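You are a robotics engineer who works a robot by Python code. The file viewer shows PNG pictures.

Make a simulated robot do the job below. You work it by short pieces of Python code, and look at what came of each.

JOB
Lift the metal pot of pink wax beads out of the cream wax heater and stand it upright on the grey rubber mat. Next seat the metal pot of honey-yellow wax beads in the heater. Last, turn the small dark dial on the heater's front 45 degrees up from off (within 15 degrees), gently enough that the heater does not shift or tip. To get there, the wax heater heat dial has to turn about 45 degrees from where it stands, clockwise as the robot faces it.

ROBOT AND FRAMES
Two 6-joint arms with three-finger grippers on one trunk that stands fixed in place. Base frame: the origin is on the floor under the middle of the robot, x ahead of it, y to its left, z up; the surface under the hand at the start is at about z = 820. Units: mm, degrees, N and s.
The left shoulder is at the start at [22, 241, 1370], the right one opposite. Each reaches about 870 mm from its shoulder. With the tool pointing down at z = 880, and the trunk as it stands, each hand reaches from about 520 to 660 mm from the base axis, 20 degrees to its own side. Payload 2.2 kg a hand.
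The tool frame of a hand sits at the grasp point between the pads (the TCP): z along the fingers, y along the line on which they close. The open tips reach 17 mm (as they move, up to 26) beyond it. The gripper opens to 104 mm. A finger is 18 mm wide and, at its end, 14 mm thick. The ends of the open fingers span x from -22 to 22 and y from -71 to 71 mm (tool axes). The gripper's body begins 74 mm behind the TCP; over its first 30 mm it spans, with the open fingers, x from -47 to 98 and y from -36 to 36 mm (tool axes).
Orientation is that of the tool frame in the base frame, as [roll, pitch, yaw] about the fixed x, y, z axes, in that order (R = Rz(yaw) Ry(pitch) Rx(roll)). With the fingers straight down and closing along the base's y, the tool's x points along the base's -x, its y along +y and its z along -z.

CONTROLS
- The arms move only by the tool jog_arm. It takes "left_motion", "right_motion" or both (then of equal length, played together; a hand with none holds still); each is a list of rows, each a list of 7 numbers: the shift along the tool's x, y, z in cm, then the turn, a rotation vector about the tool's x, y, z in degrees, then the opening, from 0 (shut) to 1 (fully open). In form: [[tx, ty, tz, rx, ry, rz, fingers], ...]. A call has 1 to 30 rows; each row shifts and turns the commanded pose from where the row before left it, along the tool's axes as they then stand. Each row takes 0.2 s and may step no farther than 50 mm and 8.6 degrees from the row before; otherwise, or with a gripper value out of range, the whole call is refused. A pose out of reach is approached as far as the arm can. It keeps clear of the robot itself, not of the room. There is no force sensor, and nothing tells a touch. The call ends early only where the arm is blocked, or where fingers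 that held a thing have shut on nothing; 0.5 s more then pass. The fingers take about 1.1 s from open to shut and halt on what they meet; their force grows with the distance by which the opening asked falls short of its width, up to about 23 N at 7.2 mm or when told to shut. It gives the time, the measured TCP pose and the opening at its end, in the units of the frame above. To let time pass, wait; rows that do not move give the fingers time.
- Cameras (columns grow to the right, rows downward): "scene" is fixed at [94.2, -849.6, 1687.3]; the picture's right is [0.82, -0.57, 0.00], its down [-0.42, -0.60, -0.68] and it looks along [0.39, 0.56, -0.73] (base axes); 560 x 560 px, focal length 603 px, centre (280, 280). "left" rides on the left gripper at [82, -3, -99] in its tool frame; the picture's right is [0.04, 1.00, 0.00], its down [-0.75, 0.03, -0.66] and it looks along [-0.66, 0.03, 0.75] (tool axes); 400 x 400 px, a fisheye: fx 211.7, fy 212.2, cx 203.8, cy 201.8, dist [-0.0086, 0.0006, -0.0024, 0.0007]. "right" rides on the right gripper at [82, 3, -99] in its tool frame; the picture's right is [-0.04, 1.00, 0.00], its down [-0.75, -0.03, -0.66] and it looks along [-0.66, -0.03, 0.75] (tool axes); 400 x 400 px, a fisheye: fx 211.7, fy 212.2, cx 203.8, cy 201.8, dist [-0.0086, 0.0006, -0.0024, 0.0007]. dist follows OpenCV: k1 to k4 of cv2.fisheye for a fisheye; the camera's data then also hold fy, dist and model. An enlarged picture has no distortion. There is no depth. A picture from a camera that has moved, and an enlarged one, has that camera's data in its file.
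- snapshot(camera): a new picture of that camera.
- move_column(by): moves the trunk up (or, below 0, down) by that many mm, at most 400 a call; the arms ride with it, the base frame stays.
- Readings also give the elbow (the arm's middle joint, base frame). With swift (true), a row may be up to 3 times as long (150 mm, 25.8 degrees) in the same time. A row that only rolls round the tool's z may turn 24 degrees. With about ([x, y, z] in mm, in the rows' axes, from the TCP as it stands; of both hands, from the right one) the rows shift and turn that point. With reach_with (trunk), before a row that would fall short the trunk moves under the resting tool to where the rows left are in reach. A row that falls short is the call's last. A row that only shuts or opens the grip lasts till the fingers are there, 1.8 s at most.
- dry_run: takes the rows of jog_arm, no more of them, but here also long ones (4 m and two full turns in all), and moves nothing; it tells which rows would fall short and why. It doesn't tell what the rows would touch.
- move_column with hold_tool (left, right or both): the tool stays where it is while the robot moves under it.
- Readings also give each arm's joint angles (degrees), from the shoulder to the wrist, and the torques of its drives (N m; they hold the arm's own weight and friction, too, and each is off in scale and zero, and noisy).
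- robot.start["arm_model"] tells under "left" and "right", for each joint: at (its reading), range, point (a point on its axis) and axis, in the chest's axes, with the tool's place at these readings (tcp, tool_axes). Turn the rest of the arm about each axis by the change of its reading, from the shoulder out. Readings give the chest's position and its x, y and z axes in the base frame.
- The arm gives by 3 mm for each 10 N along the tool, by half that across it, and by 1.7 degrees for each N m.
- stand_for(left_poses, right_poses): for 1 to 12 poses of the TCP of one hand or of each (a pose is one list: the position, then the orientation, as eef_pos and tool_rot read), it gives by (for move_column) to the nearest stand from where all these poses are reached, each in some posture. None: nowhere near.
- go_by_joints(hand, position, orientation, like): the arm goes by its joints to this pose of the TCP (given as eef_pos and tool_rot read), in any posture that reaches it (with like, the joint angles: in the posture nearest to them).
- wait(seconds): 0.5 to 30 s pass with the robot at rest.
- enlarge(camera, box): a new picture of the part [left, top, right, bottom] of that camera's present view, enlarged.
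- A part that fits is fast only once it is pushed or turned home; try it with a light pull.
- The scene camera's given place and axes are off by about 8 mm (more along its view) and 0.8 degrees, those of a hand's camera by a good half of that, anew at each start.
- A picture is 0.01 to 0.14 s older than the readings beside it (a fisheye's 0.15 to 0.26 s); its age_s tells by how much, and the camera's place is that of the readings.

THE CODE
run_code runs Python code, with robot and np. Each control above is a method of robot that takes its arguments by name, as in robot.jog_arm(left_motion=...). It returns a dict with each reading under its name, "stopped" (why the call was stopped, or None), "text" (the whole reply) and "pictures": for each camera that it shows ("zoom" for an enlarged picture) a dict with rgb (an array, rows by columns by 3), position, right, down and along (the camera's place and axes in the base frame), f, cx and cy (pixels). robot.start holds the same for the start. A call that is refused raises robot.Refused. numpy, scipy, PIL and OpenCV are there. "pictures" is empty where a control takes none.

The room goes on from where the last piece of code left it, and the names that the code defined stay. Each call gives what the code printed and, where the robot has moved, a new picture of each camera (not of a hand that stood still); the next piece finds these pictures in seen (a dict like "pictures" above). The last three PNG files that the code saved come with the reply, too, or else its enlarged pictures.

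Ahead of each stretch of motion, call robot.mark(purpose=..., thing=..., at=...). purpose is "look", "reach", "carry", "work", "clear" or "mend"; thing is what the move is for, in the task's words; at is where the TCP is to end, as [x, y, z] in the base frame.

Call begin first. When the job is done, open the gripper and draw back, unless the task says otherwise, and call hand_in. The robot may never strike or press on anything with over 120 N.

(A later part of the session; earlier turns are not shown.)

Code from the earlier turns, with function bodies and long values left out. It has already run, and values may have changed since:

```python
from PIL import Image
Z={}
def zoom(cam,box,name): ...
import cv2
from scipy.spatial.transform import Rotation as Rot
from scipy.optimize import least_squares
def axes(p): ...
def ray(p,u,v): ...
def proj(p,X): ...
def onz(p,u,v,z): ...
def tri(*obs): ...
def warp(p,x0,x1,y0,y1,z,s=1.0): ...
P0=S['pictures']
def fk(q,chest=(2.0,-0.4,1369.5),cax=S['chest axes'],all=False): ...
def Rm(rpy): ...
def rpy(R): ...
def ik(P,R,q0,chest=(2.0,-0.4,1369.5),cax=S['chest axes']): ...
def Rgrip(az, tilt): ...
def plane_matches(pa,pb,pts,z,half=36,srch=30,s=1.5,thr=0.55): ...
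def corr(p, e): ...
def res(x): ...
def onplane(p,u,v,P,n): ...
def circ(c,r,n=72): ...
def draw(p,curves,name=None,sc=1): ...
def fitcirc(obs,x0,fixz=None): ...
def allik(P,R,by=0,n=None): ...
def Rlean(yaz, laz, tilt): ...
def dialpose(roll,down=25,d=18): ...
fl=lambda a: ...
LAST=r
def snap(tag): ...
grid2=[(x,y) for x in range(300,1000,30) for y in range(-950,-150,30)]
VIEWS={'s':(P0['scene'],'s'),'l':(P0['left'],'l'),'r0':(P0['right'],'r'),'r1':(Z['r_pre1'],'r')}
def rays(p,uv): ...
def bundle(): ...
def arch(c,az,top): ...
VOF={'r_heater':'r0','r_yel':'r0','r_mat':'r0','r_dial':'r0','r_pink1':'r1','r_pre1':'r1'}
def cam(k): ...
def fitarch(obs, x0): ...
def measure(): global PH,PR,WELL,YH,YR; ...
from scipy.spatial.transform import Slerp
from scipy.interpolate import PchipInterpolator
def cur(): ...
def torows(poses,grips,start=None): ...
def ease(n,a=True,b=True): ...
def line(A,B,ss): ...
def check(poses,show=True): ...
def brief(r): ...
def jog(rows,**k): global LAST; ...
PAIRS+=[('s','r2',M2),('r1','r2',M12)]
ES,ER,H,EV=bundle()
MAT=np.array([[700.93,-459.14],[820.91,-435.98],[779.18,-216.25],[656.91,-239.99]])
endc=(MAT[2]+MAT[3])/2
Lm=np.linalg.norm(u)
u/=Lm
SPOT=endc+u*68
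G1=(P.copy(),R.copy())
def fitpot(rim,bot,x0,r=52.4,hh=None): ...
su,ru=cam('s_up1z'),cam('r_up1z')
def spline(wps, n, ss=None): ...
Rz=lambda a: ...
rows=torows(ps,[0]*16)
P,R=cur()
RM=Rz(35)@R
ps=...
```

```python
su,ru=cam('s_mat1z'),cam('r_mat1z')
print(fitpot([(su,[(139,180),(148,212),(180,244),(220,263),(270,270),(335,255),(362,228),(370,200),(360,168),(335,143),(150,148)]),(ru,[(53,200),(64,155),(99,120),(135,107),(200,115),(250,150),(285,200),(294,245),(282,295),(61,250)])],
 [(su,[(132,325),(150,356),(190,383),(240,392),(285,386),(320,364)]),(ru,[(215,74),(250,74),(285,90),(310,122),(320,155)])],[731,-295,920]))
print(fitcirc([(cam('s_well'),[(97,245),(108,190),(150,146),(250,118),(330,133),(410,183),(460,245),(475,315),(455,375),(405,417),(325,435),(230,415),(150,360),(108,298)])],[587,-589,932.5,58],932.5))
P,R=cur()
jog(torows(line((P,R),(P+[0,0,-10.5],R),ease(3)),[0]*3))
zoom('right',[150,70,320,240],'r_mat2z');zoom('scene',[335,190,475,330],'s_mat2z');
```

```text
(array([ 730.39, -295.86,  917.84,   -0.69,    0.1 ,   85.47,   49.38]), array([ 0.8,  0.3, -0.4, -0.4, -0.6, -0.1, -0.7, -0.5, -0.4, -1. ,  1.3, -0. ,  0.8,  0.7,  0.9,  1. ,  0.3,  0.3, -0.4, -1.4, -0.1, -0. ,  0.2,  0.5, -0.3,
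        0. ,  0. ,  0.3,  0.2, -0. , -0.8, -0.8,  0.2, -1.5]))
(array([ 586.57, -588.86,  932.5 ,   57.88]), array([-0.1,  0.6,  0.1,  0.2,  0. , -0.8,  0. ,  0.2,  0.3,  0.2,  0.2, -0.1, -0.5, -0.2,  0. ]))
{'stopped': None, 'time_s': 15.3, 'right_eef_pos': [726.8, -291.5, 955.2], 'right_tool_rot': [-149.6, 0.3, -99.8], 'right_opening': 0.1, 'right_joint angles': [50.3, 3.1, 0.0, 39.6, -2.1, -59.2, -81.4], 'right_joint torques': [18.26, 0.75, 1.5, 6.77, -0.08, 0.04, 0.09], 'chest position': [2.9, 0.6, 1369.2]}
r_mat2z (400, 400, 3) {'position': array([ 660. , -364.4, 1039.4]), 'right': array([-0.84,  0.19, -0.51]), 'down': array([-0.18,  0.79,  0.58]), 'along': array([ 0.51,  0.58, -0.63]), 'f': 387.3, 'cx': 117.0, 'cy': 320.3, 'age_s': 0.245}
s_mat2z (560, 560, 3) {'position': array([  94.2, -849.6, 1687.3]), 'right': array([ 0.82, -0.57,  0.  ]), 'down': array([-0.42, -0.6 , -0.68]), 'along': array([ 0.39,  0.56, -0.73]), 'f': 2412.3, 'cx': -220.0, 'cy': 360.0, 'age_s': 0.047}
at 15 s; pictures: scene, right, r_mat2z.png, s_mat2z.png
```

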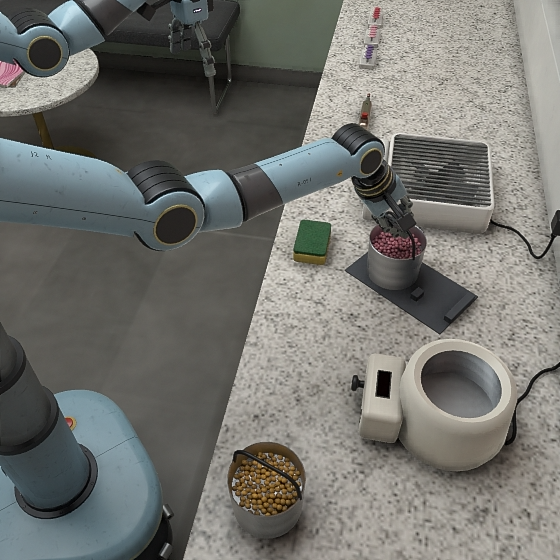

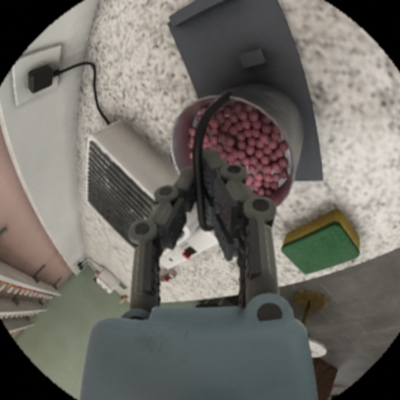

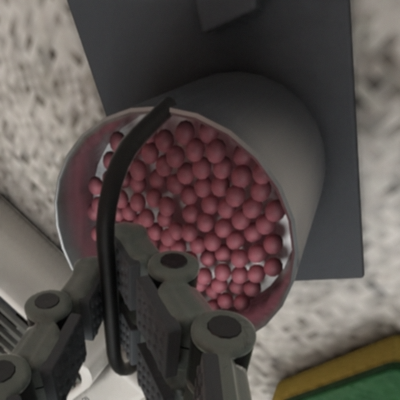

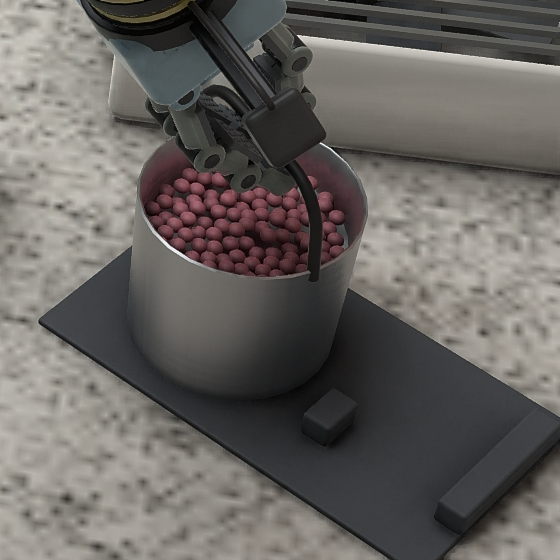

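```python
p=cam('r_g3');Pg,Rg=G1
for nm,uv,xx in [('thumb pad top near',(105,228),9),('thumb pad top far',(115,322),-9),('thumb tip near',(125,130),9),('finger tip near',(168,55),22),('finger pad tip',(168,83),22),('finger pad top',(205,150),22)]:
    print(nm,Rg.T@(onplane(p,*uv,Pg+Rg[:,0]*xx,Rg[:,0])-Pg))
YEL=np.array([278.3,-540.,947.5]);HEAT=np.array([586.8,-588.8,988.3]);YAZ=205.8
for laz in(-65,-80,-95,-110):
  for tilt in (25,30):
    print(laz,tilt);R=Rlean(YAZ,laz,tilt);q=np.array([-20,60,0,115,25,-90,-90.])
    for P,RR in[(YEL-R[:,2]*70,R),(YEL-R[:,2]*8,R),(YEL+[0,0,40],R),(YEL+[50,-10,110],Rz((-65-laz)*.2)@R),(YEL+[150,-25,150],Rz((-65-laz)*.5)@R),(HEAT+[0,0,110],Rz(-65-laz)@R),(HEAT,Rz(-65-laz)@R)]:
        q[1]=min(q[1],70);q,e=ik(P,RR,q);print('   ',P,q,round(e,1))
```

```text
thumb pad top near [ 9.   -9.18  0.58]
thumb pad top far [-9.   -9.25  0.38]
thumb tip near [ 9.   -7.34 26.25]
finger tip near [22.    0.18 26.03]
finger pad tip [22.    0.18 17.4 ]
finger pad top [22.    4.98 -0.54]
-65 25
    [ 265.8  -513.19 1010.94] [-37.48  90.     0.   129.57  39.63 -78.43 -59.97] 27.2
    [ 276.87 -536.94  954.75] [-44.9   90.     0.   120.55  35.33 -63.39 -60.58] 7.0
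    [ 278.3 -540.   987.5] [-39.54  90.     0.   122.44  39.55 -70.67 -63.42] 21.9
    [ 328.3 -550.  1057.5] [-22.82  90.     0.   119.73  52.51 -79.04 -76.02] 21.2
    [ 428.3 -565.  1097.5] [  12.58   57.36    0.    105.49   35.97 -103.54 -109.34] 0.0
    [ 586.8 -588.8 1098.3] [  48.07   31.04    0.     62.5     3.16  -95.82 -135.54] 0.0
    [ 586.8 -588.8  988.3] [  43.01   28.25    0.     51.88    2.08  -80.66 -132.61] 0.0
-65 30
    [ 263.51 -508.28 1008.12] [-41.09  90.     0.   132.44  31.7  -80.28 -54.74] 18.9
    [ 276.61 -536.37  954.43] [-47.24  90.     0.   122.64  27.95 -65.69 -55.35] 1.0
    [ 278.3 -540.   987.5] [-42.1   90.     0.   124.73  32.09 -72.73 -58.3 ] 16.4
    [ 328.3 -550.  1057.5] [-25.1   90.     0.   122.58  45.44 -80.37 -71.23] 18.4
    [ 428.3 -565.  1097.5] [  10.57   56.56    0.    108.29   30.32 -102.65 -108.3 ] 0.0
    [ 586.8 -588.8 1098.3] [  44.99   30.49    0.     66.87   -0.12  -94.02 -134.13] 0.0
    [ 586.8 -588.8  988.3] [  39.84   27.52    0.     56.31   -1.8   -79.02 -130.27] 0.0
-80 25
    [ 273.16 -510.87 1010.94] [-34.44  90.     0.   127.82  45.86 -80.26 -65.28] 9.4
    [ 277.71 -536.67  954.75] [-31.65  73.72   0.   119.11  36.33 -79.53 -79.42] 0.0
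    [ 278.3 -540.   987.5] [-37.43  90.     0.   121.45  44.88 -73.77 -68.17] 8.2
    [ 328.3 -550.  1057.5] [-21.98  90.     0.   119.17  54.67 -81.55 -81.38] 8.9
    [ 428.3 -565.  1097.5] [  15.76   53.39    0.    103.88   31.03 -108.69 -120.76] 0.0
    [ 586.8 -588.8 1098.3] [  48.07   31.04    0.     62.5     3.16  -95.82 -150.54] 0.0
    [ 586.8 -588.8  988.3] [  43.01   28.25    0.     51.88    2.07  -80.66 -147.61] 0.0
-80 30
    [ 272.22 -505.53 1008.12] [-32.62  82.14   0.   130.37  37.22 -87.72 -67.8 ] 0.0
    [ 277.61 -536.06  954.43] [-28.21  64.95   0.   120.23  26.26 -87.29 -83.82] 0.0
    [ 278.3 -540.   987.5] [-39.26  90.     0.   123.59  39.03 -76.06 -64.34] 1.0
    [ 328.3 -550.  1057.5] [-23.84  90.     0.   121.77  48.62 -83.18 -77.58] 4.2
    [ 428.3 -565.  1097.5] [  14.26   51.82    0.    106.38   24.57 -108.44 -120.91] 0.0
    [ 586.8 -588.8 1098.3] [  44.99   30.49    0.     66.87   -0.13  -94.02 -149.13] 0.0
    [ 586.8 -588.8  988.3] [  39.84   27.52    0.     56.31   -1.8   -79.02 -145.27] 0.0
-95 25
    [ 280.88 -510.53 1010.94] [-20.6   71.81   0.   124.4   43.72 -97.87 -83.04] 0.0
    [ 278.59 -536.63  954.75] [-21.46  62.45   0.   115.88  34.33 -93.53 -91.75] 0.0
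    [ 278.3 -540.   987.5] [-26.45  76.74   0.   119.23  44.96 -87.87 -82.47] 0.0
    [ 328.3 -550.  1057.5] [-13.63  79.21   0.   117.69  51.66 -93.85 -93.63] 0.0
    [ 428.3 -565.  1097.5] [  18.67   49.96    0.    101.93   26.39 -113.08 -132.12] 0.0
    [ 586.8 -588.8 1098.3] [  48.07   31.04    0.     62.49    3.16  -95.82 -165.54] 0.0
    [ 586.8 -588.8  988.3] [  43.01   28.25    0.     51.88    2.07  -80.66 -162.61] 0.0
-95 30
    [ 281.35 -505.13 1008.12] [ -15.28   58.24    0.    125.1    29.06 -109.95  -91.97] 0.0
    [ 278.65 -536.02  954.43] [-18.8   55.38   0.   116.39  24.07 -99.97 -95.89] 0.0
    [ 278.3 -540.   987.5] [-21.08  65.81   0.   119.92  33.49 -98.86 -88.8 ] 0.0
    [ 328.3 -550.  1057.5] [  -9.27   69.73    0.    119.05   40.11 -103.62  -98.26] 0.0
    [ 428.3 -565.  1097.5] [  17.58   47.84    0.    104.06   19.18 -113.23 -133.29] 0.0
    [ 586.8 -588.8 1098.3] [  44.99   30.49    0.     66.87   -0.13  -94.02 -164.13] 0.0
    [ 586.8 -588.8  988.3] [  39.84   27.52    0.     56.31   -1.8   -79.02 -160.27] 0.0
-110 25
    [ 288.42 -512.2  1010.94] [  -9.85   59.43    0.    118.9    39.34 -111.9   -95.54] 0.0
    [ 279.46 -536.82  954.75] [ -14.38   56.27    0.    111.77   33.57 -102.97  -99.7 ] 0.0
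    [ 278.3 -540.   987.5] [ -16.38   65.38    0.    115.2    42.47 -101.68  -93.94] 0.0
    [ 328.3 -550.  1057.5] [  -3.71   66.54    0.    114.31   44.93 -108.58 -107.14] 0.0
    [ 428.3 -565.  1097.5] [  20.09   48.42    0.    100.33   24.19 -115.   -142.06] 4.9
    [ 586.8 -588.8 1098.3] [  44.09   31.78    0.     68.21    4.58  -95.64 -172.  ] 26.7
    [ 586.8 -588.8  988.3] [  40.88   27.81    0.     55.09    0.53  -80.83 -172.  ] 17.0
-110 30
    [ 290.27 -507.11 1008.12] [  -9.46   55.02    0.    119.81   31.4  -115.    -98.54] 9.8
    [ 279.67 -536.24  954.43] [ -11.62   49.88    0.    111.52   23.2  -109.1  -104.23] 0.0
    [ 278.3 -540.   987.5] [ -12.55   57.43    0.    115.15   31.5  -110.14  -99.27] 0.0
    [ 328.3 -550.  1057.5] [  -1.38   60.18    0.    115.12   34.3  -115.   -111.42] 0.6
    [ 428.3 -565.  1097.5] [  19.11   46.14    0.    102.15   16.63 -115.   -143.79] 6.4
    [ 586.8 -588.8 1098.3] [  42.02   30.97    0.     70.83    0.57  -93.56 -172.  ] 22.7
    [ 586.8 -588.8  988.3] [  38.86   27.17    0.     57.64   -2.99  -78.94 -172.  ] 10.0
at 15 s; pictures: none, as the robot has not moved
```

```python
RY=Rlean(YAZ,-92,29);GY=YEL-RY[:,2]*8;preY=YEL-RY[:,2]*62
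P,R=cur()
back=P-R[:,2]*60
ps1=line((P,R),(back,R),ease(4))
ps2=spline([(back,R),(np.array([640,-305,1040]),Rlean(174,-18,30)),(np.array([470,-410,1045]),Rlean(190,-52,30)),(np.array([320,-497,1025]),Rlean(203,-86,29)),(preY,RY)],20)
check(ps1+ps2)
rows1=[[0,0,0,0,0,0,.42]]+torows(ps1,[.42]*4);rows2=torows(ps2,[.42]*20,start=(back,R))
print(max(np.linalg.norm(r[:3]) for r in rows2),max(np.linalg.norm(r[3:6]) for r in rows2))
t=robot.dry_run(right_motion=rows1+rows2)['text'];print(t)
if t.startswith('every row'):
    robot.mark(purpose='clear',thing='metal pot of pink wax beads',at=fl(back))
    jog(rows1)
    if not LAST['stopped']:
        robot.mark(purpose='reach',thing='metal pot of honey-yellow wax beads',at=fl(GY))
        jog(rows2);print(preY,rpy(RY));snap('pre2')
        zoom('right',[110,50,300,240],'r_yel2');zoom('scene',[335,190,475,330],'s_mat3z');
```

```text
[ 722.41 -290.78  962.78] [ 48.98   3.19   0.    43.5   -1.88 -61.87 -81.48] 0.0 dq 3.9
[ 711.82 -289.05  981.08] [ 46.01   3.2    0.    52.32  -1.73 -67.71 -81.56] 0.0 dq 8.8
[ 701.22 -287.32  999.37] [ 43.89   3.2    0.    59.5   -1.65 -72.78 -81.61] 0.0 dq 7.2
[ 696.83 -286.6  1006.95] [ 43.18   3.2    0.    62.16  -1.62 -74.74 -81.63] 0.0 dq 2.7
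[ 694.27 -287.24 1008.84] [ 42.75   3.22   0.    63.29  -1.78 -75.47 -81.8 ] 0.0 dq 1.1
[ 686.75 -289.22 1014.57] [ 41.56   3.32   0.    66.49  -2.22 -77.6  -82.35] 0.0 dq 3.2
[ 674.5  -292.77 1023.9 ] [ 39.85   3.51   0.    71.3   -2.9  -80.94 -83.34] 0.0 dq 4.8
[ 657.17 -298.5  1034.87] [ 37.67   3.89   0.    77.26  -3.76 -85.14 -84.92] 0.0 dq 6.0
[ 633.94 -307.54 1040.39] [ 34.62   4.58   0.    83.69  -4.79 -89.18 -87.22] 0.0 dq 6.4
[ 607.73 -320.52 1041.88] [ 31.24   5.72   0.    89.76  -5.92 -92.83 -90.17] 0.0 dq 6.1
[ 580.01 -337.   1043.09] [ 27.9    7.4    0.    95.44  -6.94 -96.4  -93.6 ] 0.0 dq 5.7
[ 550.98 -356.17 1044.01] [ 24.53   9.75   0.   100.73  -7.49 -99.84 -97.18] 0.0 dq 5.3
[ 520.57 -377.04 1044.63] [  21.05   12.97    0.    105.68   -7.14 -103.17 -100.45] 0.0 dq 5.0
[ 488.61 -398.42 1044.95] [  17.36   17.27    0.    110.36   -5.23 -106.47 -102.78] 0.0 dq 4.7
[ 455.39 -418.93 1044.78] [  13.47   22.84    0.    114.61   -1.14 -109.75 -103.46] 0.0 dq 5.6
[ 424.22 -438.77 1042.91] [   9.76   28.81    0.    117.58    3.69 -112.45 -103.28] 0.0 dq 6.0
[ 395.28 -457.18 1039.63] [   5.94   34.8     0.    119.64    8.79 -114.17 -102.4 ] 0.0 dq 6.0
[ 368.29 -473.36 1035.34] [   1.82   40.8     0.    121.21   14.13 -114.71 -100.71] 0.0 dq 6.0
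[ 343.3  -486.69 1030.4 ] [  -2.73   46.85    0.    122.55   19.69 -113.94  -98.08] 0.0 dq 6.1
[ 320.74 -496.71 1025.18] [  -7.69   53.07    0.    123.82   25.35 -111.75  -94.46] 0.0 dq 6.2
[ 302.48 -503.24 1017.26] [ -12.58   58.17    0.    124.63   29.45 -108.52  -91.05] 0.0 dq 5.1
[ 289.72 -507.13 1008.89] [ -16.32   61.29    0.    124.94   31.47 -105.71  -88.87] 0.0 dq 3.7
[ 281.98 -509.27 1003.51] [ -18.66   63.14    0.    125.08   32.54 -103.89  -87.56] 0.0 dq 2.3
[ 279.35 -509.96 1001.73] [ -19.46   63.78    0.    125.13   32.9  -103.26  -87.11] 0.0 dq 0.8
3.9041921358322327 5.084306358124212
every row is in reach
{'stopped': None, 'time_s': 17.2, 'right_eef_pos': [693.2, -286.4, 1003.3], 'right_tool_rot': [-150.0, 0.0, -99.6], 'right_opening': 43.9, 'right_joint angles': [42.9, 3.0, 0.0, 62.2, -2.0, -74.9, -81.7], 'right_joint torques': [20.3, 1.13, 1.68, 7.91, -0.26, 0.77, 0.01], 'chest position': [3.0, 0.5, 1369.1]}
{'stopped': None, 'time_s': 21.6, 'right_eef_pos': [278.7, -511.7, 1002.2], 'right_tool_rot': [165.0, -25.4, -60.6], 'right_opening': 43.9, 'right_joint angles': [-19.7, 64.2, 0.0, 125.1, 33.1, -103.2, -87.2], 'right_joint torques': [4.35, 13.41, 1.61, 2.72, -0.79, -0.39, -0.01], 'chest position': [2.7, 0.4, 1369.1]}
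[ 279.35 -509.96 1001.73] [165.51 -25.39 -60.92]
r_yel2 (400, 400, 3) {'position': array([ 314.5, -531. , 1126.5]), 'right': array([-0.91, -0.35,  0.21]), 'down': array([-0.29,  0.92,  0.24]), 'along': array([-0.28,  0.16, -0.95]), 'f': 330.5, 'cx': 196.7, 'cy': 327.2, 'age_s': 0.232}
s_mat3z (560, 560, 3) {'position': array([  94.2, -849.6, 1687.3]), 'right': array([ 0.82, -0.57,  0.  ]), 'down': array([-0.42, -0.6 , -0.68]), 'along': array([ 0.39,  0.56, -0.73]), 'f': 2412.3, 'cx': -220.0, 'cy': 360.0, 'age_s': 0.035}
at 22 s; pictures: scene, right, r_yel2.png, s_mat3z.png
```

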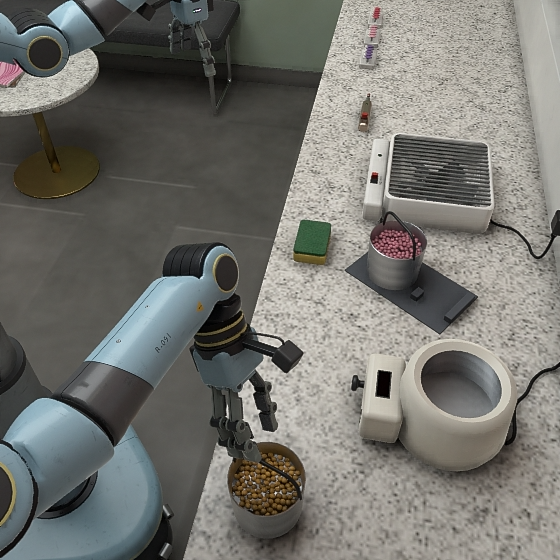

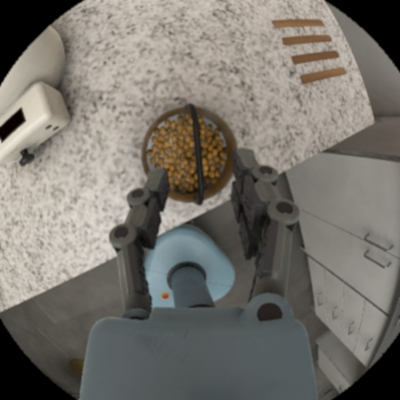

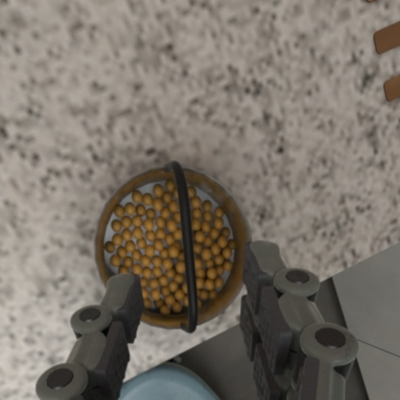

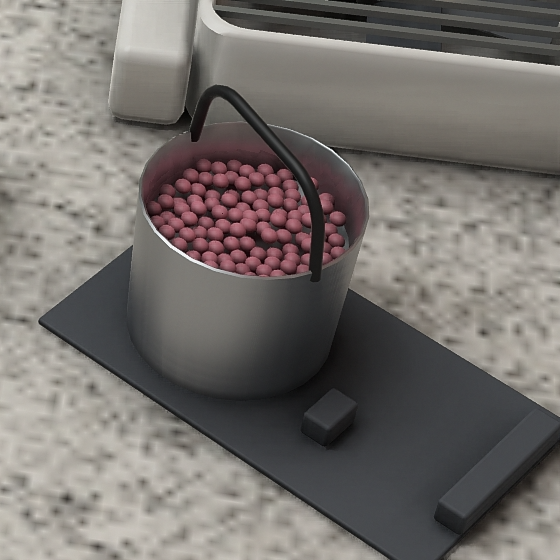

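```python
grid3=[(x,y) for x in range(100,700,30) for y in range(-900,-250,30)]
M3=plane_matches(corr(P0['scene'],ES),corr(Z['r_pre2'],ER),grid3,H,srch=12,half=30,thr=.7)
M03=plane_matches(corr(P0['right'],EV['r0']),corr(Z['r_pre2'],ER),grid3,H,srch=12,half=30,thr=.75)
print(len(M3),len(M03),np.median([m[3][2:] for m in M3],0),np.median([m[3][2:] for m in M03],0))
M4=plane_matches(corr(P0['scene'],ES),corr(Z['r_mat1'],ER),grid2,H,srch=12,half=30,thr=.7);print(len(M4),np.median([m[3][2:] for m in M4],0))
M5=plane_matches(corr(P0['scene'],ES),corr(Z['r_up1'],ER),grid2,H,srch=12,half=30,thr=.7);print(len(M5),np.median([m[3][2:] for m in M5],0))
VIEWS['r3']=(Z['r_pre2'],'r');VIEWS['r4']=(Z['r_mat1'],'r');VIEWS['r5']=(Z['r_up1'],'r');PAIRS+=[('s','r3',M3),('r0','r3',M03),('s','r4',M4),('s','r5',M5)];VOF['r_yel2']='r3';VOF['r_dial2']='r3'
ES,ER,H,EV=bundle();measure()
zoom('right',[5,115,65,175],'r_dial2')
draw(cam('r_yel2'),[circ(YR[0][:3],52.4),arch(YH[0],YH[0][3],YH[0][2])],'o1',2)
P,R=cur();print('handle in tool',R.T@(YH[0][:3]-P))
```

```text
44 94 [-0.28 -0.59] [-0.45 -0.35]
20 [-1.51 -0.27]
17 [-0.16 -0.15]
[ -0.09  -4.46   9.03  -0.3   -0.74  -0.52   1.4   -1.33  -0.85   0.23   0.09   0.15  -0.81  -1.59   1.77  -0.03  -0.36   0.04 821.06   0.14   0.02  -0.06
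  -0.09   0.06   0.05  -0.39  -1.75  -0.11   0.07  -0.     0.03   0.39  -0.05   2.21  -0.06   0.11  -0.04   0.09   0.39  -0.15   0.12  -0.14   0.02  -0.14
   0.21  -0.26   0.02  -0.04   0.01  -0.05  -0.03   0.04  -0.02   0.01  -0.06] 
sd [1.46 1.64 1.4  0.08 0.09 0.09 0.5  0.94 1.11 0.09 0.09 0.1  2.05 1.92 1.84 0.13 0.16 0.1  1.7 ] 0.06406927643941174
pink rim (array([ 587.3 , -588.66,  946.08,   52.18]), array([ 0.1,  0.7,  0.1,  0.9, -0.4,  0.3,  0.8,  0.7,  0.6,  0.2,  0.4, -0.7, -1.3, -0.8, -0.1, -1.1, -0.4,  0.2,  1. , -0.3,  1.2,  0.9,  0.7, -0.5, -1.4,
        0.5,  1.1,  1. ,  0.4, -0.8, -4.1,  0. ]))
well (array([ 588.21, -588.9 ,  931.66,   58.14]), array([ 0.3,  0.2, -0.3, -0.3, -1.6, -1.3,  0.2,  1. ,  0.3, -0.6,  0.7,  0.5,  1.4, -0.5, -0.8, -0.1, -0.2,  0.2,  0. , -0.6, -0.1,  0.6,  0.6,  0.4,  0. ]))
pink handle (array([ 587.2 , -588.55,  987.65,   45.22,    5.72,   28.14]), array([-0.3,  0.1,  0.6, -0. ,  0.1, -0. , -0.1,  0.4,  0.4,  0. ,  0.5,  0.4,  0.1, -0.2, -0.4,  0.1, -0.6, -0.2,  0.1, -0.3, -0.6, -0.4,  0.1, -0. ,  0.3]))
yel rim (array([ 279.07, -540.31,  907.03,   52.52]), array([-0. , -0.2,  0.6,  0.3,  0.2, -0.2,  0.2,  0.9,  0.3,  0.4, -0.6, -0.5,  0.4,  0.7, -0.2, -0.3, -0.1, -1. , -0.5, -0.3, -0.2,  0. ]))
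yel handle (array([ 279.  , -539.7 ,  946.98,  -64.21,    4.42,   26.6 ]), array([ 0.4, -0.4, -0. ,  0.5, -0.1, -0.1,  0. , -0. , -0.1, -0. , -0.3,  0.6,  0.1, -0.2, -0.2,  0.1]))
mat [ 701.64 -459.18  824.06]
mat [ 821.54 -436.08  824.06]
mat [ 779.96 -216.33  824.06]
mat [ 657.75 -240.    824.06]
blk (array([ 724.29, -371.69,  839.02]), [0.3, 0.3])
disp (array([ 520.47, -487.46,  897.08]), [0.1, 0.2, 0.1])
disp (array([ 536.12, -502.85,  896.95]), [0.1, 0.0, 0.1])
disp (array([ 501.64, -537.17,  896.42]), [0.2, 0.3, 0.2])
disp (array([ 486.18, -521.72,  896.04]), [0.1, 0.2, 0.1])
r_dial2 (400, 400, 3) {'position': array([ 314.5, -531. , 1126.5]), 'right': array([-0.91, -0.35,  0.21]), 'down': array([-0.29,  0.92,  0.24]), 'along': array([-0.28,  0.16, -0.95]), 'f': 521.8, 'cx': 805.9, 'cy': 414.4, 'age_s': 0.232}
handle in tool [-1.52 -2.61 61.84]
at 22 s; pictures: r_dial2.png, o1.png
```

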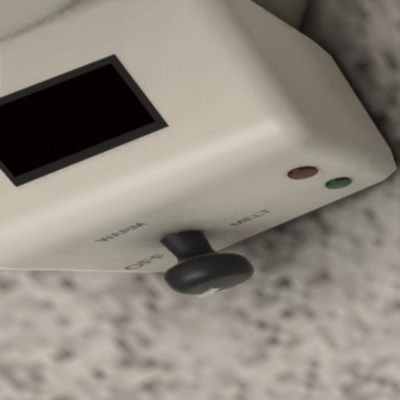

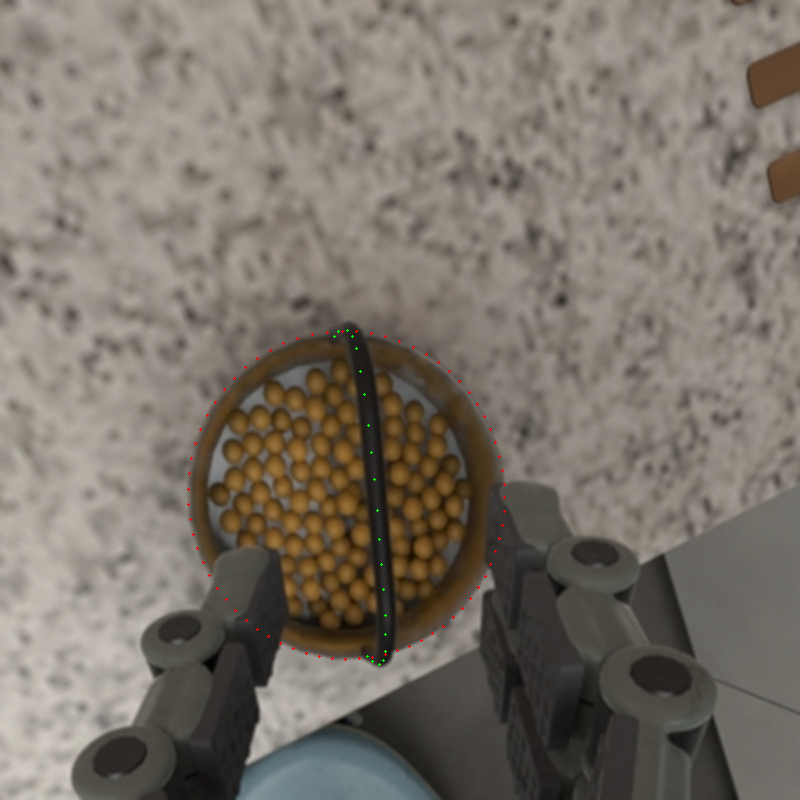

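```python
d=np.array([-0.8,-1.5,54.5])/10;w=np.diff(np.r_[0,ease(5)])
robot.mark(purpose='reach',thing='metal pot of honey-yellow wax beads',at=fl(GY))
jog([fl([*(d*k),0,0,0,g]) for k,g in zip(w,[.42,.42,.38,.34,.3])]+[[0,0,0,0,0,0,0]]);print(GY)
zoom('right',[130,80,280,230],'r_yg');zoom('scene',[200,405,340,545],'s_yg');
P,R=cur();print('handle in tool',R.T@(YH[0][:3]-P));G2=(P,R)
```

```text
{'stopped': None, 'time_s': 23.7, 'right_eef_pos': [277.9, -536.0, 953.7], 'right_tool_rot': [165.1, -25.5, -60.8], 'right_opening': 3.3, 'right_joint angles': [-20.8, 57.8, 0.0, 117.0, 25.9, -97.0, -93.5], 'right_joint torques': [4.5, 13.88, 1.54, 3.99, -1.41, -0.43, 0.0], 'chest position': [2.7, 0.1, 1369.1]}
[ 278.44 -536.12  954.5 ]
r_yg (400, 400, 3) {'position': array([ 313.9, -555. , 1077.9]), 'right': array([-0.91, -0.34,  0.21]), 'down': array([-0.29,  0.93,  0.24]), 'along': array([-0.28,  0.16, -0.95]), 'f': 473.4, 'cx': 196.2, 'cy': 329.0, 'age_s': 0.228}
s_yg (560, 560, 3) {'position': array([  94.2, -849.6, 1687.3]), 'right': array([ 0.82, -0.57,  0.  ]), 'down': array([-0.42, -0.6 , -0.68]), 'along': array([ 0.39,  0.56, -0.73]), 'f': 2412.3, 'cx': 320.0, 'cy': -500.0, 'age_s': 0.03}
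handle in tool [ 0.51 -1.16  7.65]
at 24 s; pictures: scene, right, r_yg.png, s_yg.png
```

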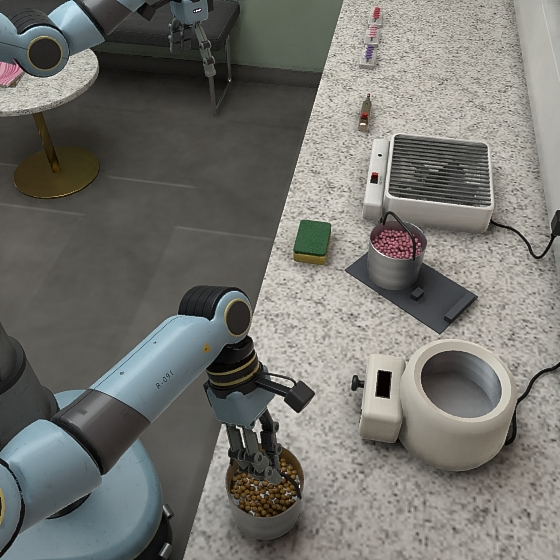

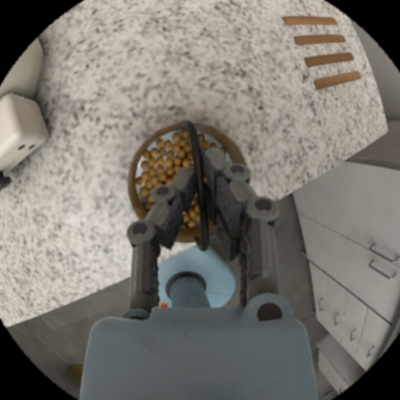

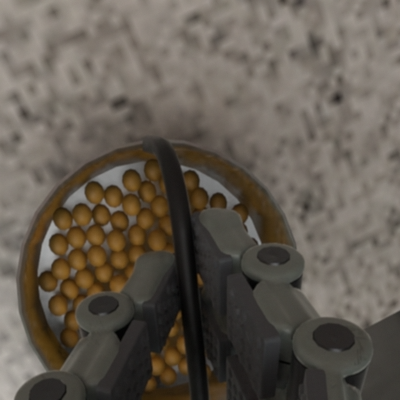

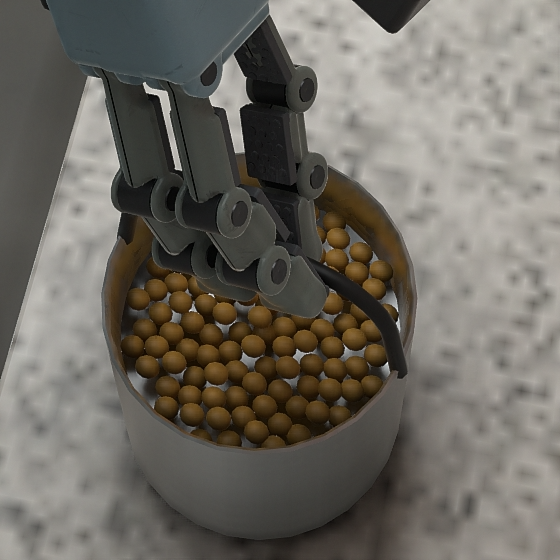

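```python
P,R=cur();R=Slerp([0,1],Rot.from_matrix([R,RY]))(0.3).as_matrix();P=(P+GY)/2
RH=Rz(20)@R
ps=spline([(P,R),(P+[3,0,40],R),(np.array([335,-543,1062]),Rz(4)@R),(np.array([430,-560,1101]),Rz(11)@R),(np.array([540,-578,1103]),Rz(18)@R),(np.array([585.2,-585.2,1092]),RH)],20);check(ps)
rows=torows(ps,[0]*20,start=(P,R))
t=robot.dry_run(right_motion=rows)['text'];print(t)
if t.startswith('every row'):
    robot.mark(purpose='carry',thing='metal pot of honey-yellow wax beads',at=[585.,-585.,993.])
    jog(rows);snap('hov')
    zoom('right',[100,80,280,260],'r_hovz');zoom('scene',[400,280,560,440],'s_hovz');
```

```text
[ 278.18 -536.06  956.59] [-21.04  58.87   0.   117.48  26.91 -96.92 -92.63] 0.0 dq 1.1
[ 278.38 -536.06  963.99] [-21.4   60.88   0.   118.36  28.7  -96.97 -91.22] 0.0 dq 2.0
[ 279.15 -536.06  976.11] [-21.94  64.31   0.   119.68  31.75 -96.84 -88.87] 0.0 dq 3.4
[ 280.96 -536.06  992.6 ] [-22.67  69.34   0.   121.24  36.13 -96.15 -85.54] 0.0 dq 5.0
[ 287.27 -536.62 1012.  ] [-22.43  74.44   0.   122.31  40.75 -95.36 -83.18] 0.0 dq 5.1
[ 300.77 -538.29 1031.38] [-18.73  75.1    0.   122.1   42.78 -97.3  -85.58] 0.0 dq 3.7
[ 319.33 -540.79 1049.82] [ -11.96   71.17    0.    120.73   41.56 -102.21  -92.19] 0.0 dq 6.8
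[ 341.88 -544.05 1066.67] [  -3.92   65.14    0.    118.25   37.8  -107.88 -100.96] 0.0 dq 8.8
[ 367.17 -548.44 1081.62] [   3.97   59.05    0.    114.75   32.61 -112.32 -110.36] 0.0 dq 9.4
[ 394.54 -553.55 1093.66] [  11.31   53.29    0.    110.35   26.52 -114.91 -119.77] 0.0 dq 9.4
[ 423.5  -558.87 1100.53] [  17.56   48.21    0.    105.16   20.47 -115.   -128.29] 1.0 dq 8.5
[ 452.64 -563.82 1101.73] [  23.32   43.18    0.     99.12   14.12 -113.88 -135.96] 0.0 dq 7.7
[ 480.41 -568.39 1102.4 ] [  28.26   39.4     0.     93.1     9.37 -111.5  -141.84] 0.0 dq 6.0
[ 506.16 -572.56 1102.8 ] [  32.76   36.37    0.     87.09    5.6  -108.7  -146.41] 0.0 dq 6.0
[ 529.27 -576.27 1102.98] [  36.84   33.95    0.     81.23    2.59 -105.77 -149.86] 0.0 dq 5.9
[ 549.11 -579.46 1102.32] [  40.41   32.03    0.     75.72    0.2  -102.87 -152.3 ] 0.0 dq 5.5
[ 564.78 -581.96 1098.71] [  43.11   30.56    0.     70.85   -1.58 -100.01 -153.8 ] 0.0 dq 4.9
[ 576.03 -583.75 1095.07] [  45.09   29.55    0.     67.03   -2.83  -97.7  -154.68] 0.0 dq 3.8
[ 582.89 -584.83 1092.76] [  46.36   28.95    0.     64.56   -3.58  -96.22 -155.15] 0.0 dq 2.5
[ 585.2 -585.2 1092. ] [  46.8    28.75    0.     63.71   -3.83  -95.71 -155.3 ] 0.0 dq 0.9
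every row is in reach
{'stopped': None, 'time_s': 28.1, 'right_eef_pos': [587.3, -584.8, 1090.8], 'right_tool_rot': [165.3, -25.0, -40.9], 'right_opening': 2.8, 'right_joint angles': [47.3, 28.4, 0.0, 62.7, -4.0, -95.5, -155.4], 'right_joint torques': [20.29, 9.41, 1.51, 9.01, -1.15, 0.84, 0.06], 'chest position': [3.4, 0.1, 1369.1]}
r_hovz (400, 400, 3) {'position': array([ 628.1, -590.6, 1213.3]), 'right': array([-0.74, -0.64,  0.21]), 'down': array([-0.59,  0.77,  0.25]), 'along': array([-0.32,  0.06, -0.94]), 'f': 382.3, 'cx': 235.4, 'cy': 278.7, 'age_s': 0.253}
s_hovz (560, 560, 3) {'position': array([  94.2, -849.6, 1687.3]), 'right': array([ 0.82, -0.57,  0.  ]), 'down': array([-0.42, -0.6 , -0.68]), 'along': array([ 0.39,  0.56, -0.73]), 'f': 2110.7, 'cx': -420.0, 'cy': 0.0, 'age_s': 0.021}
at 28 s; pictures: scene, right, r_hovz.png, s_hovz.png
```

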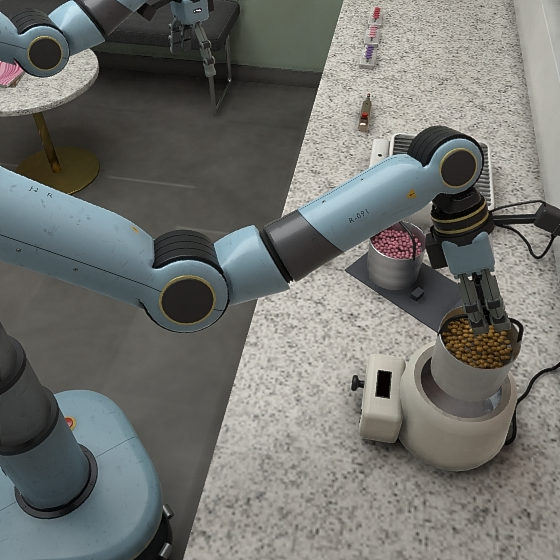

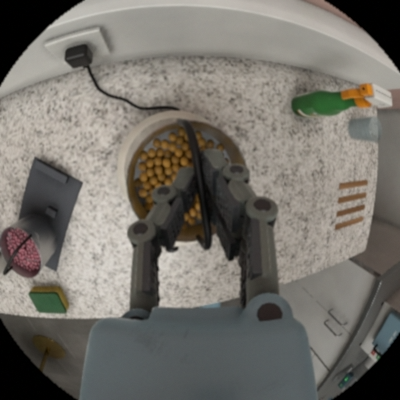

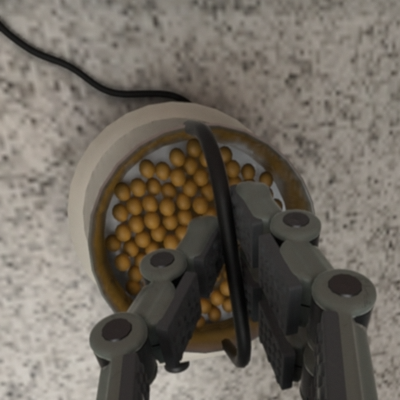

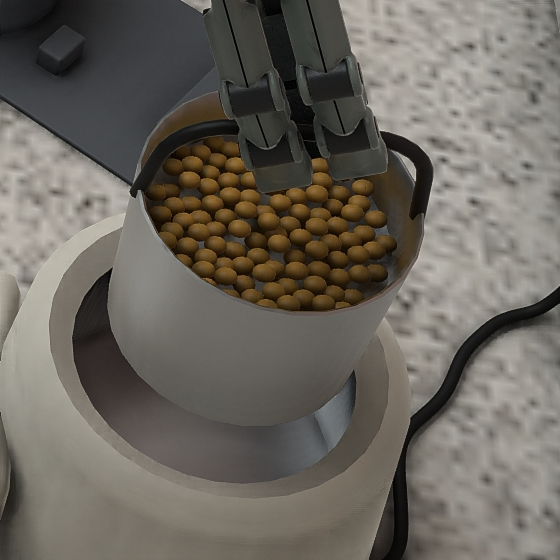

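```python
M6=plane_matches(corr(P0['scene'],ES),corr(Z['r_hov'],ER),grid2,H,srch=12,half=30,thr=.7);print(len(M6),np.median([m[3][2:] for m in M6],0))
VIEWS['r6']=(Z['r_hov'],'r');PAIRS+=[('s','r6',M6)];VOF['r_hovz']='r6'
ES,ER,H,EV=bundle()
su,ru=cam('s_hovz'),cam('r_hovz')
x,e=fitpot([(su,[(143,150),(165,115),(200,95),(141,208),(165,250),(215,289),(270,308),(320,311),(370,299),(408,271),(424,235),(416,180)]),(ru,[(88,240),(95,200),(120,160),(160,133),(230,128),(275,152),(303,188),(97,280),(115,310),(205,353)])],
 [(su,[(108,310),(120,352),(155,392),(205,418),(260,427),(310,416),(345,390)])],[587,-589,1045]);print(x,e)
n=np.array([np.tan(np.radians(x[3])),np.tan(np.radians(x[4])),1]);print('base',x[:3]-n*x[5])
W=fitcirc([(cam('s_well'),[(97,245),(108,190),(150,146),(250,118),(330,133),(410,183),(460,245),(475,315),(455,375),(405,417),(325,435),(230,415),(150,360),(108,298)]),(cam('r_heater'),[(105,241),(150,226),(200,233),(235,258),(253,295)]),(cam('r_pink1'),[(u/2,v/2) for u,v in[(195,330),(250,297),(310,287),(370,303),(440,362),(482,440),(493,510),(478,580),(440,638)]])],[587,-589,932.5,58]);print(W)
draw(su,[circ(x[:3],52.4),circ(x[:3]-n*x[5],x[6]),circ(W[0][:3],W[0][3])],'o1');
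```

```text
37 [3.76 1.22]
[  1.34  -3.64   9.75  -0.27  -0.85  -0.58   1.72  -1.34  -0.25   0.16   0.18   0.11   0.07  -2.51   0.87   0.01  -0.26  -0.02 820.37  -0.03  -0.2   -0.13
   0.01   0.04   0.02  -0.39  -1.76   0.08   0.09  -0.01   0.02   0.43  -0.05   2.48  -0.05   0.1   -0.05  -0.42   0.42  -0.09   0.23  -0.24  -0.04  -0.08
   0.35  -0.11  -0.01  -0.04   0.03  -0.04  -0.04   0.12  -0.01  -0.01  -0.07   2.01   0.12  -0.54  -0.2    0.09   0.13] 
sd [1.43 1.56 1.43 0.07 0.08 0.09 0.5  0.93 1.07 0.08 0.09 0.1  1.96 2.01 1.69 0.13 0.15 0.11 1.62] 0.06528124796054868
[ 586.65 -588.47 1044.94   -1.94    0.14   84.16   50.56] [-0.9  0.1  0.2 -0.2 -0.  -0.2 -0.4 -0.4  0.1  0.8  0.9  1.1 -0.5 -0.4 -0.4 -0.6 -1.1 -1.6 -1.6 -1.2 -1.4  0.5 -0.5  0.2  0.2 -0.2 -0.1 -0.2  0.  -0.3 -0.9]
base [ 589.5  -588.67  960.77]
(array([ 587.85, -588.19,  930.52,   57.8 ]), array([ 0. ,  0.7,  0.2,  0.2, -0. , -0.9, -0. ,  0.1,  0.3,  0.3,  0.3,  0. , -0.3, -0.1,  0.4, -0.2,  0.8, -0.8, -0.4,  0.2, -0.1,  0. , -0.3, -1.1, -0.6,
        0.2,  0.5,  0.6,  0. ]))
at 28 s; pictures: o1.png
```

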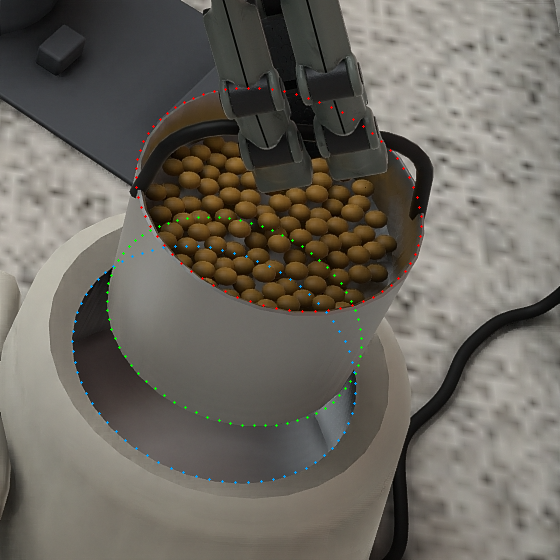

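```python
P,R=cur()
ps=line((P,R),(P+[0,0,-94],R),ease(8))[:-1]+[(P+[0,0,z],R) for z in(-95,-99,-101.5)]
jog(torows(ps,[0]*len(ps)))
zoom('right',[100,80,280,260],'r_seat');zoom('scene',[415,330,510,425],'s_seat');
```

```text
{'stopped': None, 'time_s': 30.5, 'right_eef_pos': [586.4, -585.3, 988.5], 'right_tool_rot': [165.2, -25.1, -40.5], 'right_opening': 1.7, 'right_joint angles': [42.7, 26.2, 0.0, 53.0, -4.9, -81.7, -151.7], 'right_joint torques': [17.56, 8.45, 1.46, 7.83, -0.91, 0.31, 0.06], 'chest position': [3.0, 0.2, 1369.2]}
r_seat (400, 400, 3) {'position': array([ 627. , -591.7, 1113.6]), 'right': array([-0.74, -0.64,  0.21]), 'down': array([-0.59,  0.77,  0.25]), 'along': array([-0.32,  0.05, -0.94]), 'f': 382.3, 'cx': 235.4, 'cy': 278.7, 'age_s': 0.248}
s_seat (560, 560, 3) {'position': array([  94.2, -849.6, 1687.3]), 'right': array([ 0.82, -0.57,  0.  ]), 'down': array([-0.42, -0.6 , -0.68]), 'along': array([ 0.39,  0.56, -0.73]), 'f': 3554.9, 'cx': -795.8, 'cy': -294.7, 'age_s': 0.05}
at 31 s; pictures: scene, right, r_seat.png, s_seat.png
```

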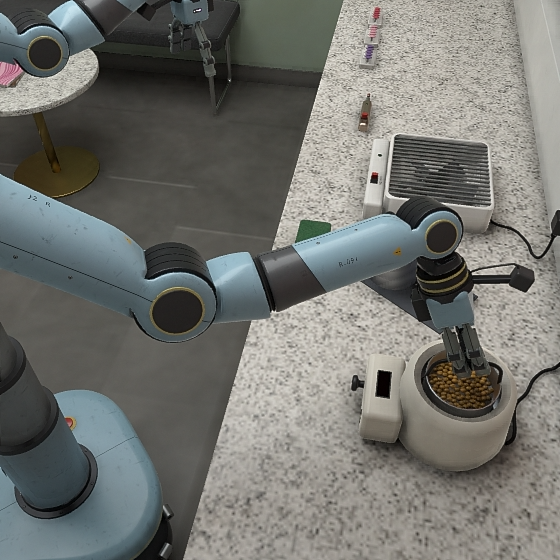

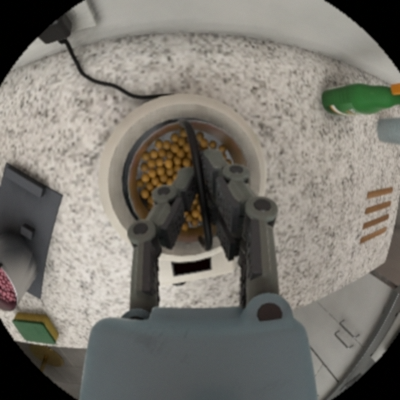

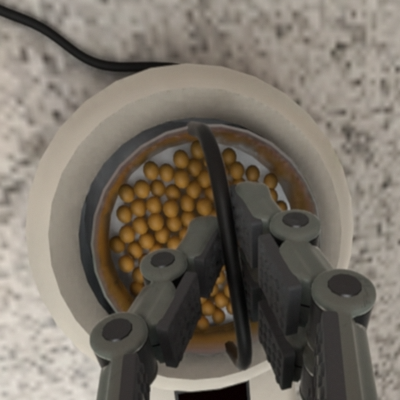

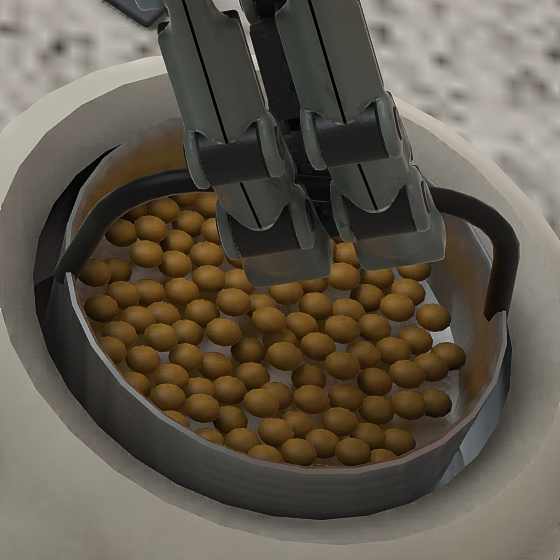

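```python
sd_,d0,d1,d2=[cam(k) for k in('s_dial','r_dial','r_dial1','r_dial2')]
KN,e=tri((sd_,120,264),(d0,246,195),(d1,169,243),(d2,209,274));print('head',KN,e)
SB,e=tri((sd_,195,276),(d0,212,228),(d1,127,240),(d2,183,238));print('stem base',SB,e)
r1=cam('r_pink1')
D=[tri((sd_,*a),(d0,*b),(r1,c[0]/2,c[1]/2))[0] for a,b,c in [((302,157),(185,345),(712,615)),((416,174),(137,392),(631,602)),((398,391),(2,293),(691,429)),((280,373),(49,240),(786,437))]]
v=(D[0]-D[3]+D[1]-D[2]);azf=np.degrees(np.arctan2(v[1],v[0]))-90;print('axis az',azf)
AX=np.array([np.cos(np.radians(azf)),np.sin(np.radians(azf)),0]);UP=np.array([0,0,1.]);RT=np.cross(AX,UP);F=np.c_[AX,RT,UP]
loc=lambda X:F.T@(X-KN)
print('stem base',loc(SB))
for uv in[(120,199),(113,330),(90,265),(148,225),(141,305),(198,244),(191,308)]: print('s',uv,loc(onz(sd_,*uv,KN[2])))
print('leds',loc(tri((d0,50,121),(d2,303,173))[0]),loc(tri((d0,59,87),(d2,339,183))[0]))
print('disp',[loc(d) for d in D])
for p,uvs in((d0,[(263,186),(283,200)]),(d2,[(217,289),(200,296)])):
    print('mark',[loc(onplane(p,*uv,KN-AX*5.5,AX)) for uv in uvs])
for nm,a,b in[('OFF',(265,261),(143,263)),('WARM',(209,270),(122,232)),('MELT',(157,173),(251,218))]: print(nm,loc(tri((d0,*a),(d2,*b))[0]))
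def ring(ax,r,n=40):
    a=np.linspace(0,2*np.pi,n);return KN+ax*AX+r*(np.cos(a)[:,None]*RT+np.sin(a)[:,None]*UP)
ims=[cv2.resize(draw(p,[ring(0,13.5),ring(17,6.5)]),(500,500)) for p in(sd_,d0,d1,d2)]
Image.fromarray(np.vstack([np.hstack(ims[:2]),np.hstack(ims[2:])])).save('o1.png')
zoom('scene',[390,225,550,385],'s_hand');
```

```text
head [ 493.76 -468.76  858.82] [0.4, 0.4, 0.6, 0.5]
stem base [ 502.74 -479.36  861.14] [1.6, 0.5, 1.7, 0.6]
axis az -44.967999228286935
stem base [13.84  1.15  2.33]
s (120, 199) [ -1.23 -15.18  -0.  ]
s (113, 330) [ 0.69 15.71  0.  ]
s (90, 265) [-5.45  1.54  0.  ]
s (148, 225) [  4.96 -10.05   0.  ]
s (141, 305) [5.53 8.93 0.  ]
s (198, 244) [15.28 -7.43  0.  ]
s (191, 308) [15.35  7.77  0.  ]
leds [15.45 57.79 11.19] [ 15.45  57.85 -11.18]
disp [array([31.82, -6.15, 37.49]), array([53.77, -6.37, 37.35]), array([53.72, 42.3 , 36.82]), array([31.87, 42.33, 36.45])]
mark [array([-5.5 , -2.29, -0.79]), array([ -5.5 , -10.27,  -2.68])]
mark [array([-5.5 , -2.73, -1.4 ]), array([-5.5 , -9.52, -1.06])]
OFF [ 13.62 -20.38  -3.72]
WARM [15.81 -0.87 22.1 ]
MELT [15.56 21.03 -8.83]
s_hand (560, 560, 3) {'position': array([  94.2, -849.6, 1687.3]), 'right': array([ 0.82, -0.57,  0.  ]), 'down': array([-0.42, -0.6 , -0.68]), 'along': array([ 0.39,  0.56, -0.73]), 'f': 2110.7, 'cx': -385.0, 'cy': 192.5, 'age_s': 0.05}
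at 31 s; pictures: o1.png, s_hand.png
```

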